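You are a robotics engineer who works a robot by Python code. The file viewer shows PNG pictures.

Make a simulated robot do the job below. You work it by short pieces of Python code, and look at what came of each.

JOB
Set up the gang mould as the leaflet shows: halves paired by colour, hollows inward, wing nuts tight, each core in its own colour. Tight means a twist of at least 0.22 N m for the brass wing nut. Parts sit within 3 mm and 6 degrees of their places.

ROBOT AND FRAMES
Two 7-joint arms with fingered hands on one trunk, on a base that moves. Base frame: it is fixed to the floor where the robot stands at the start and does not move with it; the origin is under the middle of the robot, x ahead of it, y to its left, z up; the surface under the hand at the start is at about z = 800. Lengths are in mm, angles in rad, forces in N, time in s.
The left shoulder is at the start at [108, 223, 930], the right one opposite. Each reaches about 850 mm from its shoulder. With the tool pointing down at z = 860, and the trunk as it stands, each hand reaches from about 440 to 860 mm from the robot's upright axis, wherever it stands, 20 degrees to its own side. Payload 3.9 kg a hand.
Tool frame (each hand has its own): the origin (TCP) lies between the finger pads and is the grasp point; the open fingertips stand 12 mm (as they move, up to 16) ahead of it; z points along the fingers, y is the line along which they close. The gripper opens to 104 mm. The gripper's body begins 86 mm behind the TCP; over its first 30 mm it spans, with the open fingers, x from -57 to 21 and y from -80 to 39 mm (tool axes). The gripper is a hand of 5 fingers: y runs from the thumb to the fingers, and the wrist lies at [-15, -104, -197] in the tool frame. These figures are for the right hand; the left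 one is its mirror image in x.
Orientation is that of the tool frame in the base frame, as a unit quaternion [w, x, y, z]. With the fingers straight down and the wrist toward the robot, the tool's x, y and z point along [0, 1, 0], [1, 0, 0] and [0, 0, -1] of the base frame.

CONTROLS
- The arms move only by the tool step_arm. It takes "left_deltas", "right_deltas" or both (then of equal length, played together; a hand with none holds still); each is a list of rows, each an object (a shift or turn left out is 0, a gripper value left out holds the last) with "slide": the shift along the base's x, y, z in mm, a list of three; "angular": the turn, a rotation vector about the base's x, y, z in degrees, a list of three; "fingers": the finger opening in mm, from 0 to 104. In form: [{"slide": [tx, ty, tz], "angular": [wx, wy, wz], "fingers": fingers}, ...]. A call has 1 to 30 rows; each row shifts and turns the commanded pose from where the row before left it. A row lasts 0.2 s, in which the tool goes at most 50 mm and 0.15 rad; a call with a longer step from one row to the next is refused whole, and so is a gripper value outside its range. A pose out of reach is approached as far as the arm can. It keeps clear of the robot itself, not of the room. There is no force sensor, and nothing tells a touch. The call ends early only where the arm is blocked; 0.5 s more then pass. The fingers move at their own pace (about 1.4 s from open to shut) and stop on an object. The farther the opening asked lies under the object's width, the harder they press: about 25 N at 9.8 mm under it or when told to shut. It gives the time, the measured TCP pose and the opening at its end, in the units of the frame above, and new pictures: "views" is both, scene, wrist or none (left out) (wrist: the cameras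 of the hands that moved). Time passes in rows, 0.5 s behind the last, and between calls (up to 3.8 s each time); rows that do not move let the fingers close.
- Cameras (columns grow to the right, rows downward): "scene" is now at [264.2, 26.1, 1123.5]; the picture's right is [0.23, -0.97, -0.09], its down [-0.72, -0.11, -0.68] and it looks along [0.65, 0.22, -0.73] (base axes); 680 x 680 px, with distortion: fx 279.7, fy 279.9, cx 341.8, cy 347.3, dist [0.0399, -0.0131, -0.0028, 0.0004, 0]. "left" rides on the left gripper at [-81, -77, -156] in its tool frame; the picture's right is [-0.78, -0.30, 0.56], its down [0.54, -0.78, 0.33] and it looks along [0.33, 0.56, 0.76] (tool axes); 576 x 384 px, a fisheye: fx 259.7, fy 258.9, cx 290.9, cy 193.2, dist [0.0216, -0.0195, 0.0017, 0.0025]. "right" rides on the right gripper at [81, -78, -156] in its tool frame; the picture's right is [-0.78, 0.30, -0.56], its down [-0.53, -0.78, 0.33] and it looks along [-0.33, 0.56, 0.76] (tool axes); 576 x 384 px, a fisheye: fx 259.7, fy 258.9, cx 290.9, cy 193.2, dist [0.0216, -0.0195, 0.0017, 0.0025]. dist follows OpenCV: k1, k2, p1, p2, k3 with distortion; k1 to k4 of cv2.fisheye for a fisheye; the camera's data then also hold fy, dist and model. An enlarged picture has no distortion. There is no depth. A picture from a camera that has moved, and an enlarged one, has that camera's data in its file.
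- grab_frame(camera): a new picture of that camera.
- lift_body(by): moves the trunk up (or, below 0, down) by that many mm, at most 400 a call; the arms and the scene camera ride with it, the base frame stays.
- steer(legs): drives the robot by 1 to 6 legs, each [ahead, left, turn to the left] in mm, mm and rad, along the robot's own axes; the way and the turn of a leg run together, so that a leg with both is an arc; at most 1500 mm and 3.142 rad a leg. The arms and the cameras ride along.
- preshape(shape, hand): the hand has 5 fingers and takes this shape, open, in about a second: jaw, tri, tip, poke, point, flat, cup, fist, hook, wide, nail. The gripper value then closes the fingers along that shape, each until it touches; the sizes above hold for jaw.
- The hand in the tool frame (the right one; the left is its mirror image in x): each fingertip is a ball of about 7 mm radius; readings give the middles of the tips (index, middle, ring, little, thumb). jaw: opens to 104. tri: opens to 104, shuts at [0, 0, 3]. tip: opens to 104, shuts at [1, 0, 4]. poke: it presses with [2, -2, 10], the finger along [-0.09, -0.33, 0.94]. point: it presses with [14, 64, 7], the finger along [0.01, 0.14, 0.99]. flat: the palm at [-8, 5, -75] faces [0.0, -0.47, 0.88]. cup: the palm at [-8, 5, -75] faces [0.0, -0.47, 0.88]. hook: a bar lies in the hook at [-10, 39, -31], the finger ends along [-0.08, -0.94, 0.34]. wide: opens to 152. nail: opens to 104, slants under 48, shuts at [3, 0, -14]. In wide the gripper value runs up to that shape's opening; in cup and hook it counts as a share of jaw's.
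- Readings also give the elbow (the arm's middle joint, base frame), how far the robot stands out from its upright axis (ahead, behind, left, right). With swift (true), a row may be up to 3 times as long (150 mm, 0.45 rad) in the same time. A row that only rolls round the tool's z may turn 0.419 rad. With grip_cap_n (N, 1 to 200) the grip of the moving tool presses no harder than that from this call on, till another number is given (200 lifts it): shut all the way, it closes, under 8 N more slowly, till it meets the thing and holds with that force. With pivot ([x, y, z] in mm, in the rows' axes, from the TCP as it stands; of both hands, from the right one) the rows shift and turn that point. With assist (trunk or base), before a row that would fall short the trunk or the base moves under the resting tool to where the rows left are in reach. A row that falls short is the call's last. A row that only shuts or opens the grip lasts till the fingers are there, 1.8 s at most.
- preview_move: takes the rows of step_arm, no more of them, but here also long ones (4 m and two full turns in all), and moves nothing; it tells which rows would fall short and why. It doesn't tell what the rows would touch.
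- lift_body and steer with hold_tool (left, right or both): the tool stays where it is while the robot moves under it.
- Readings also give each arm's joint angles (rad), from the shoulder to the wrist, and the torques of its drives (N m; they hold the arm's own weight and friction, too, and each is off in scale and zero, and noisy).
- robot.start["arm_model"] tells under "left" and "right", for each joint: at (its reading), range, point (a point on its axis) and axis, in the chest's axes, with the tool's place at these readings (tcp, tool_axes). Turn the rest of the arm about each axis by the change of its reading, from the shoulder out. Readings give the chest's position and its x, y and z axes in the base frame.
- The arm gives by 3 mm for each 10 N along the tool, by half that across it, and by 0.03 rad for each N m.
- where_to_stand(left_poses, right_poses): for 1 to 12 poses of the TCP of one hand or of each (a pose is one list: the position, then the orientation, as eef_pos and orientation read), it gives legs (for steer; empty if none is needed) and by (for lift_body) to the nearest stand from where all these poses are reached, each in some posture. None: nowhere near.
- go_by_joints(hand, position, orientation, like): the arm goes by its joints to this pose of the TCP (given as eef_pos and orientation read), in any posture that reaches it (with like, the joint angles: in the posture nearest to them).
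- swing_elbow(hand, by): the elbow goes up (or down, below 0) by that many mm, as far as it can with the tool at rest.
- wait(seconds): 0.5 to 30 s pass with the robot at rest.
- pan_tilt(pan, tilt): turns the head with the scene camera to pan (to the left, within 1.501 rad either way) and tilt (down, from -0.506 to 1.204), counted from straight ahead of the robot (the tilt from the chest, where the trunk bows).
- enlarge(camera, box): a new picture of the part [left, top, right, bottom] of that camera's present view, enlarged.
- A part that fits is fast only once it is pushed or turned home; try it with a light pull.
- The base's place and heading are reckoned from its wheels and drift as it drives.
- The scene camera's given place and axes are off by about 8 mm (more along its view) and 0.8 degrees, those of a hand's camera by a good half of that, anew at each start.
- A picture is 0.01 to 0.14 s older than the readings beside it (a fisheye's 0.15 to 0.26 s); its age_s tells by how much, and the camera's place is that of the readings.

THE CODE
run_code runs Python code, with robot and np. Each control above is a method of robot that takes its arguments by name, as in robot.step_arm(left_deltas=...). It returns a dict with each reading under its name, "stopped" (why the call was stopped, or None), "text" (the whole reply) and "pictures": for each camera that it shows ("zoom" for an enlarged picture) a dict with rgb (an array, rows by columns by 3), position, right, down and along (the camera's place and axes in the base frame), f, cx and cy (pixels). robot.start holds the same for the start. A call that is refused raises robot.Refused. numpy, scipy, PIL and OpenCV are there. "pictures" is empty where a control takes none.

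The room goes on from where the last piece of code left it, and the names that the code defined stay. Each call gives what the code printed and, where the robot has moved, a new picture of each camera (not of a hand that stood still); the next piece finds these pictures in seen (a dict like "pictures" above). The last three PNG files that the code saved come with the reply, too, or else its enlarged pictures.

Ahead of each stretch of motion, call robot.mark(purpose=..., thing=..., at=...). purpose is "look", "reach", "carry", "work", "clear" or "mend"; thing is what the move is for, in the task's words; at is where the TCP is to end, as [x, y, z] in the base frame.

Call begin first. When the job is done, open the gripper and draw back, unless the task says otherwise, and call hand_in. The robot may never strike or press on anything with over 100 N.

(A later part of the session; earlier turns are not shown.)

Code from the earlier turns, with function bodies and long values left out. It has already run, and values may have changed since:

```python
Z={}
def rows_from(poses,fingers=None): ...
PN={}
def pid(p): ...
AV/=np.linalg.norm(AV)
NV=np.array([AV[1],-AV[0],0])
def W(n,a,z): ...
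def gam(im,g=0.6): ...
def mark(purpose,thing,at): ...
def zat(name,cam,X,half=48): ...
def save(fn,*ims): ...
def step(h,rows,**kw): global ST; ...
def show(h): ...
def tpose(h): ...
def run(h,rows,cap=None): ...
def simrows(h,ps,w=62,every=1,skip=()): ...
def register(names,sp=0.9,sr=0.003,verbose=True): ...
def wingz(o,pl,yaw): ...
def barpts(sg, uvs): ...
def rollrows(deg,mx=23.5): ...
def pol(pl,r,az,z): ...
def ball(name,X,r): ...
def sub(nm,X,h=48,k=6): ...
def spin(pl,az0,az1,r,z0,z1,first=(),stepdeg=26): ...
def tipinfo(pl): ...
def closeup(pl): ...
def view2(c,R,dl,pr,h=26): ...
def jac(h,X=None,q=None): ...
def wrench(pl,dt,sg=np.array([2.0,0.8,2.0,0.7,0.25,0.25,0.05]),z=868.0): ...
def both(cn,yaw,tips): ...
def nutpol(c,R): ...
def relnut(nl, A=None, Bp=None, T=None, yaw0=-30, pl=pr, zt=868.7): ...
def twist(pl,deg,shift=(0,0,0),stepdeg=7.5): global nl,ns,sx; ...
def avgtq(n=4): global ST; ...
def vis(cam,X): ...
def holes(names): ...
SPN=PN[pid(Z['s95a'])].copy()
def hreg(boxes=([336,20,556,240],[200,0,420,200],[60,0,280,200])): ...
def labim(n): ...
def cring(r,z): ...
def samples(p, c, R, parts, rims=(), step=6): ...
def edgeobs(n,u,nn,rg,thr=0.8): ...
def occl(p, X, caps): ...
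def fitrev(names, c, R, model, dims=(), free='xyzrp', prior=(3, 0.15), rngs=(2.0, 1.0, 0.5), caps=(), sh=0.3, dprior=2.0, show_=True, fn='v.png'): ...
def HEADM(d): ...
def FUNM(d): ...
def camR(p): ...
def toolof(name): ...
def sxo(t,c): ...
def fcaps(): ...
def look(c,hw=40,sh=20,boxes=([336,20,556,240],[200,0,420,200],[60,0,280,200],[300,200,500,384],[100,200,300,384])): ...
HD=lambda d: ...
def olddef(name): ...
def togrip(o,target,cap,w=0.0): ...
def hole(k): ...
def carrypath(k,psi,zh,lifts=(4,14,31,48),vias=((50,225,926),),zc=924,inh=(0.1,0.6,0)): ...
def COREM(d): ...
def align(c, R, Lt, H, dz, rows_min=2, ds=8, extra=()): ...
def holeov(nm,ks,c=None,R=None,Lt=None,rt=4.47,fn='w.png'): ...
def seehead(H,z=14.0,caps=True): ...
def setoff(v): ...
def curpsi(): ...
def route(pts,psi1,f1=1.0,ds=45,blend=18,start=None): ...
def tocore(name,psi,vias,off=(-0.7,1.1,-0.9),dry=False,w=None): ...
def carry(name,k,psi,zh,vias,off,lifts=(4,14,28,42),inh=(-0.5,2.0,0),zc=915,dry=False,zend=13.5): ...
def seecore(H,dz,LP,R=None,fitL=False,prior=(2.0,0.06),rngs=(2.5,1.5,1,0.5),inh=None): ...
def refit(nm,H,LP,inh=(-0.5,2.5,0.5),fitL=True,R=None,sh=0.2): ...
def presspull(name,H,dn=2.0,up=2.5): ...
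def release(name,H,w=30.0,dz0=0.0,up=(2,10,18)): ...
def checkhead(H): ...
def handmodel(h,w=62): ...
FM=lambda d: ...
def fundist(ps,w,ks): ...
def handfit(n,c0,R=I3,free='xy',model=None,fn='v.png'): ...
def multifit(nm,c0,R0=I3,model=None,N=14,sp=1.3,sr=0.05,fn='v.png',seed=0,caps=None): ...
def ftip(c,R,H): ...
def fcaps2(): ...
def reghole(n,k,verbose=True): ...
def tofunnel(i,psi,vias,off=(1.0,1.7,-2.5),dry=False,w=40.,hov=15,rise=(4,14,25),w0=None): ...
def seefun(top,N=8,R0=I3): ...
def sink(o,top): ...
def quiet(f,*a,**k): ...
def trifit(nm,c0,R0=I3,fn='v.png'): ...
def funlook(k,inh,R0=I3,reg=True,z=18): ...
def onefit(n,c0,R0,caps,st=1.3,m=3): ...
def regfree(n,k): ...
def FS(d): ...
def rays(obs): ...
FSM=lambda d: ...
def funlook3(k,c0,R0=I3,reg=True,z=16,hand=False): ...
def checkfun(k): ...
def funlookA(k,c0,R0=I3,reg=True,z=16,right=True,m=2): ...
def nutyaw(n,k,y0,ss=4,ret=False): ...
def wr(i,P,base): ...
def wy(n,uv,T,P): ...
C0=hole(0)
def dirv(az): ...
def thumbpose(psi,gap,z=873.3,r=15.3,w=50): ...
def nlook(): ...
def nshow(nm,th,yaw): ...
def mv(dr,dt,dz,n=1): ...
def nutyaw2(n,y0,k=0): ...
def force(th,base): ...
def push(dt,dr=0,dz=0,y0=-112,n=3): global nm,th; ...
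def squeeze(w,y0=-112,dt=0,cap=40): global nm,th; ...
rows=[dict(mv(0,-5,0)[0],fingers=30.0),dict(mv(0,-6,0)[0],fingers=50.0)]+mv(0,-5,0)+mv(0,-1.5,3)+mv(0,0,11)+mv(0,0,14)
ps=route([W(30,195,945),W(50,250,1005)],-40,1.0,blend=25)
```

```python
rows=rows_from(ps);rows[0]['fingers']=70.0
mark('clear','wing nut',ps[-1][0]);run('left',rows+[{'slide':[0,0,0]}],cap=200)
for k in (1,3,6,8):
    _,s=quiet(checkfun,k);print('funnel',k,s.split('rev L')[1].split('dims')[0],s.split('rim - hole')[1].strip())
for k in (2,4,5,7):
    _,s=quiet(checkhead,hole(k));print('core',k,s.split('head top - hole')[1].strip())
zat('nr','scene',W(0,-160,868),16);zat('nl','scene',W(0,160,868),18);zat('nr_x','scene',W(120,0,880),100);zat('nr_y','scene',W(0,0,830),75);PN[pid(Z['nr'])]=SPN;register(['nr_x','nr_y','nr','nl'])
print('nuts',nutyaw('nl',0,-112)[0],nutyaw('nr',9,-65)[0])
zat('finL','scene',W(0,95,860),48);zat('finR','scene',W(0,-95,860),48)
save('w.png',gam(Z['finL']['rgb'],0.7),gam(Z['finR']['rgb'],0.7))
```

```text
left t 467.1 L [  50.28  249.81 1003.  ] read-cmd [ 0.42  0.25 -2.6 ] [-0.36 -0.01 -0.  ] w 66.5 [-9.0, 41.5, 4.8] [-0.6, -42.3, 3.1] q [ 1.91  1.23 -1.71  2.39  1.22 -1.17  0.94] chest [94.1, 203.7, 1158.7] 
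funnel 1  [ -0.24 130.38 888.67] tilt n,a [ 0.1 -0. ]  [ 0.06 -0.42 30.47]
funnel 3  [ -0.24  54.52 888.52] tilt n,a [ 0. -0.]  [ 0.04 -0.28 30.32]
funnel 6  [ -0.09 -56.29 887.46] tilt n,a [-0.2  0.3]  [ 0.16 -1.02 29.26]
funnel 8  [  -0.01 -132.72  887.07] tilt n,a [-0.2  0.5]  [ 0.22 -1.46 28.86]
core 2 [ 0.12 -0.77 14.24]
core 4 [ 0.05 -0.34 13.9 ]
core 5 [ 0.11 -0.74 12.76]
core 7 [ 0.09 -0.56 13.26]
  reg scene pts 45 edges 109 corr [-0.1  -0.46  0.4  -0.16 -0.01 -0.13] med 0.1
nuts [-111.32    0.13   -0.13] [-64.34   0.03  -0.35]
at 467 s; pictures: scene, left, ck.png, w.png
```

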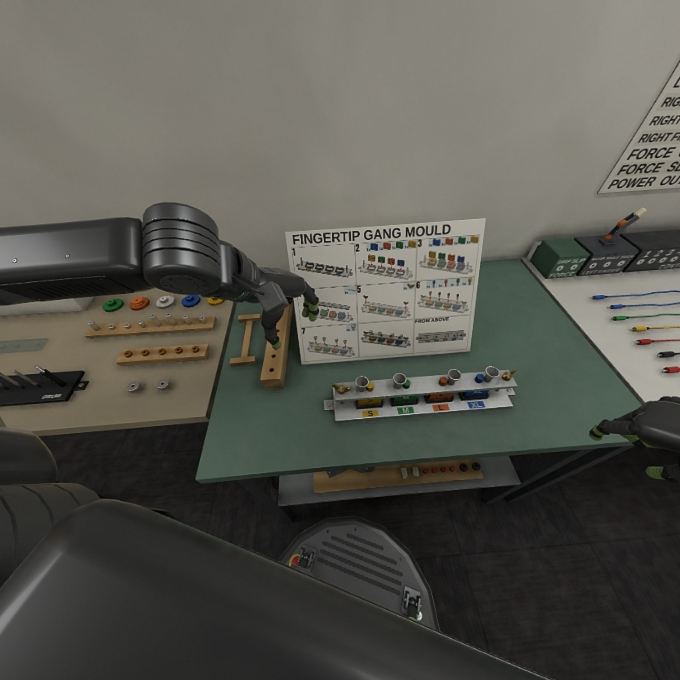

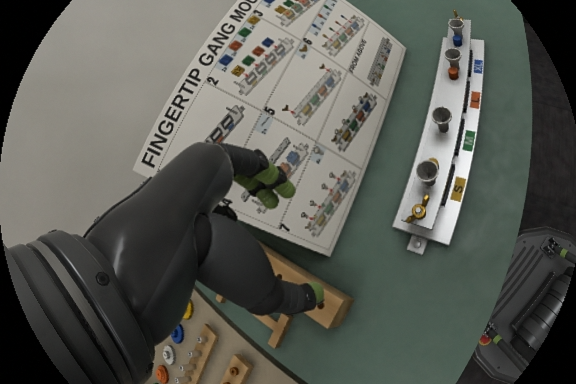

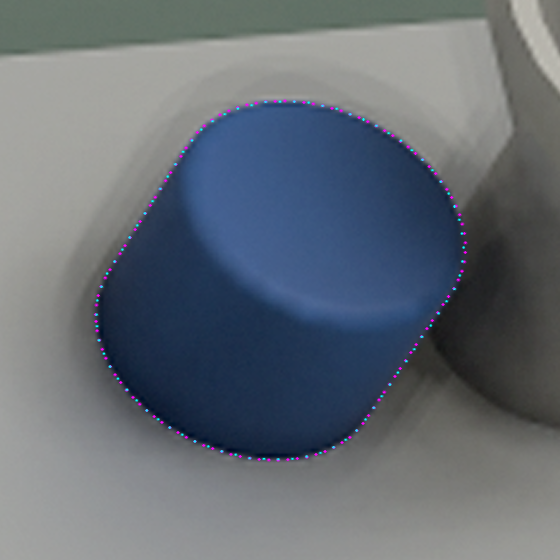

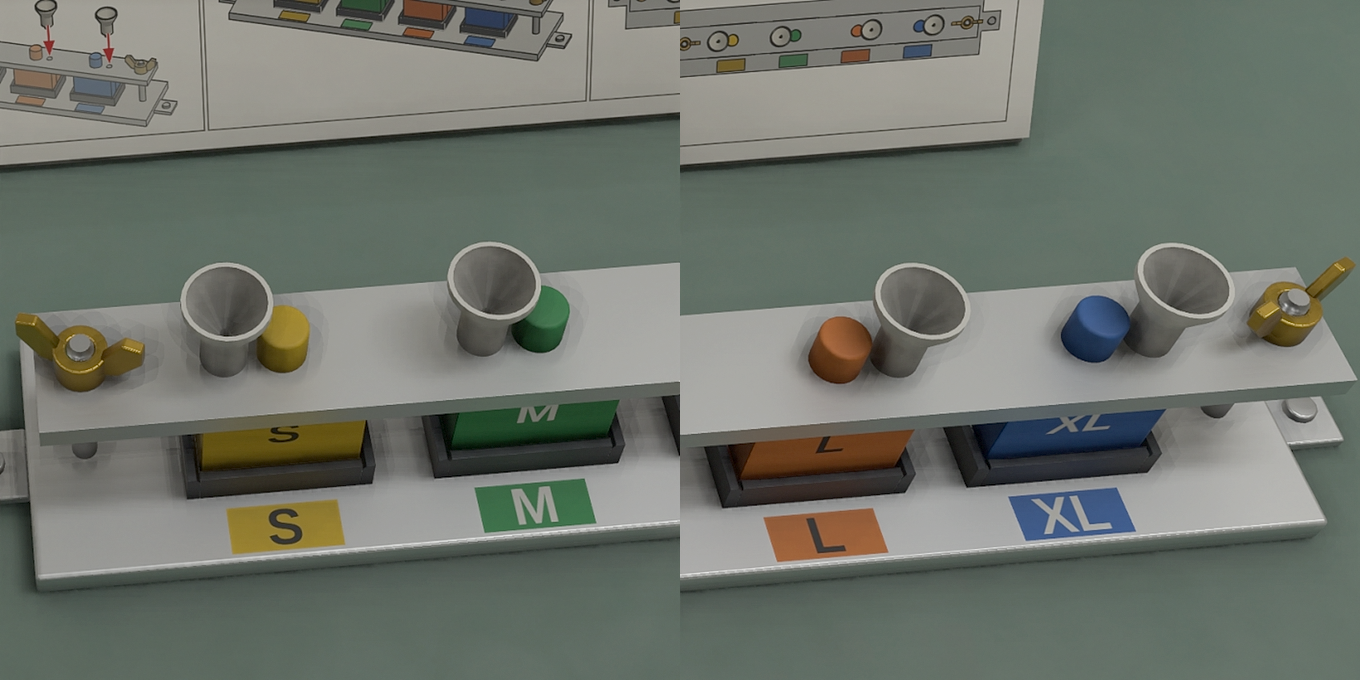

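Request:
hand_in()

```text
Handed in.
```

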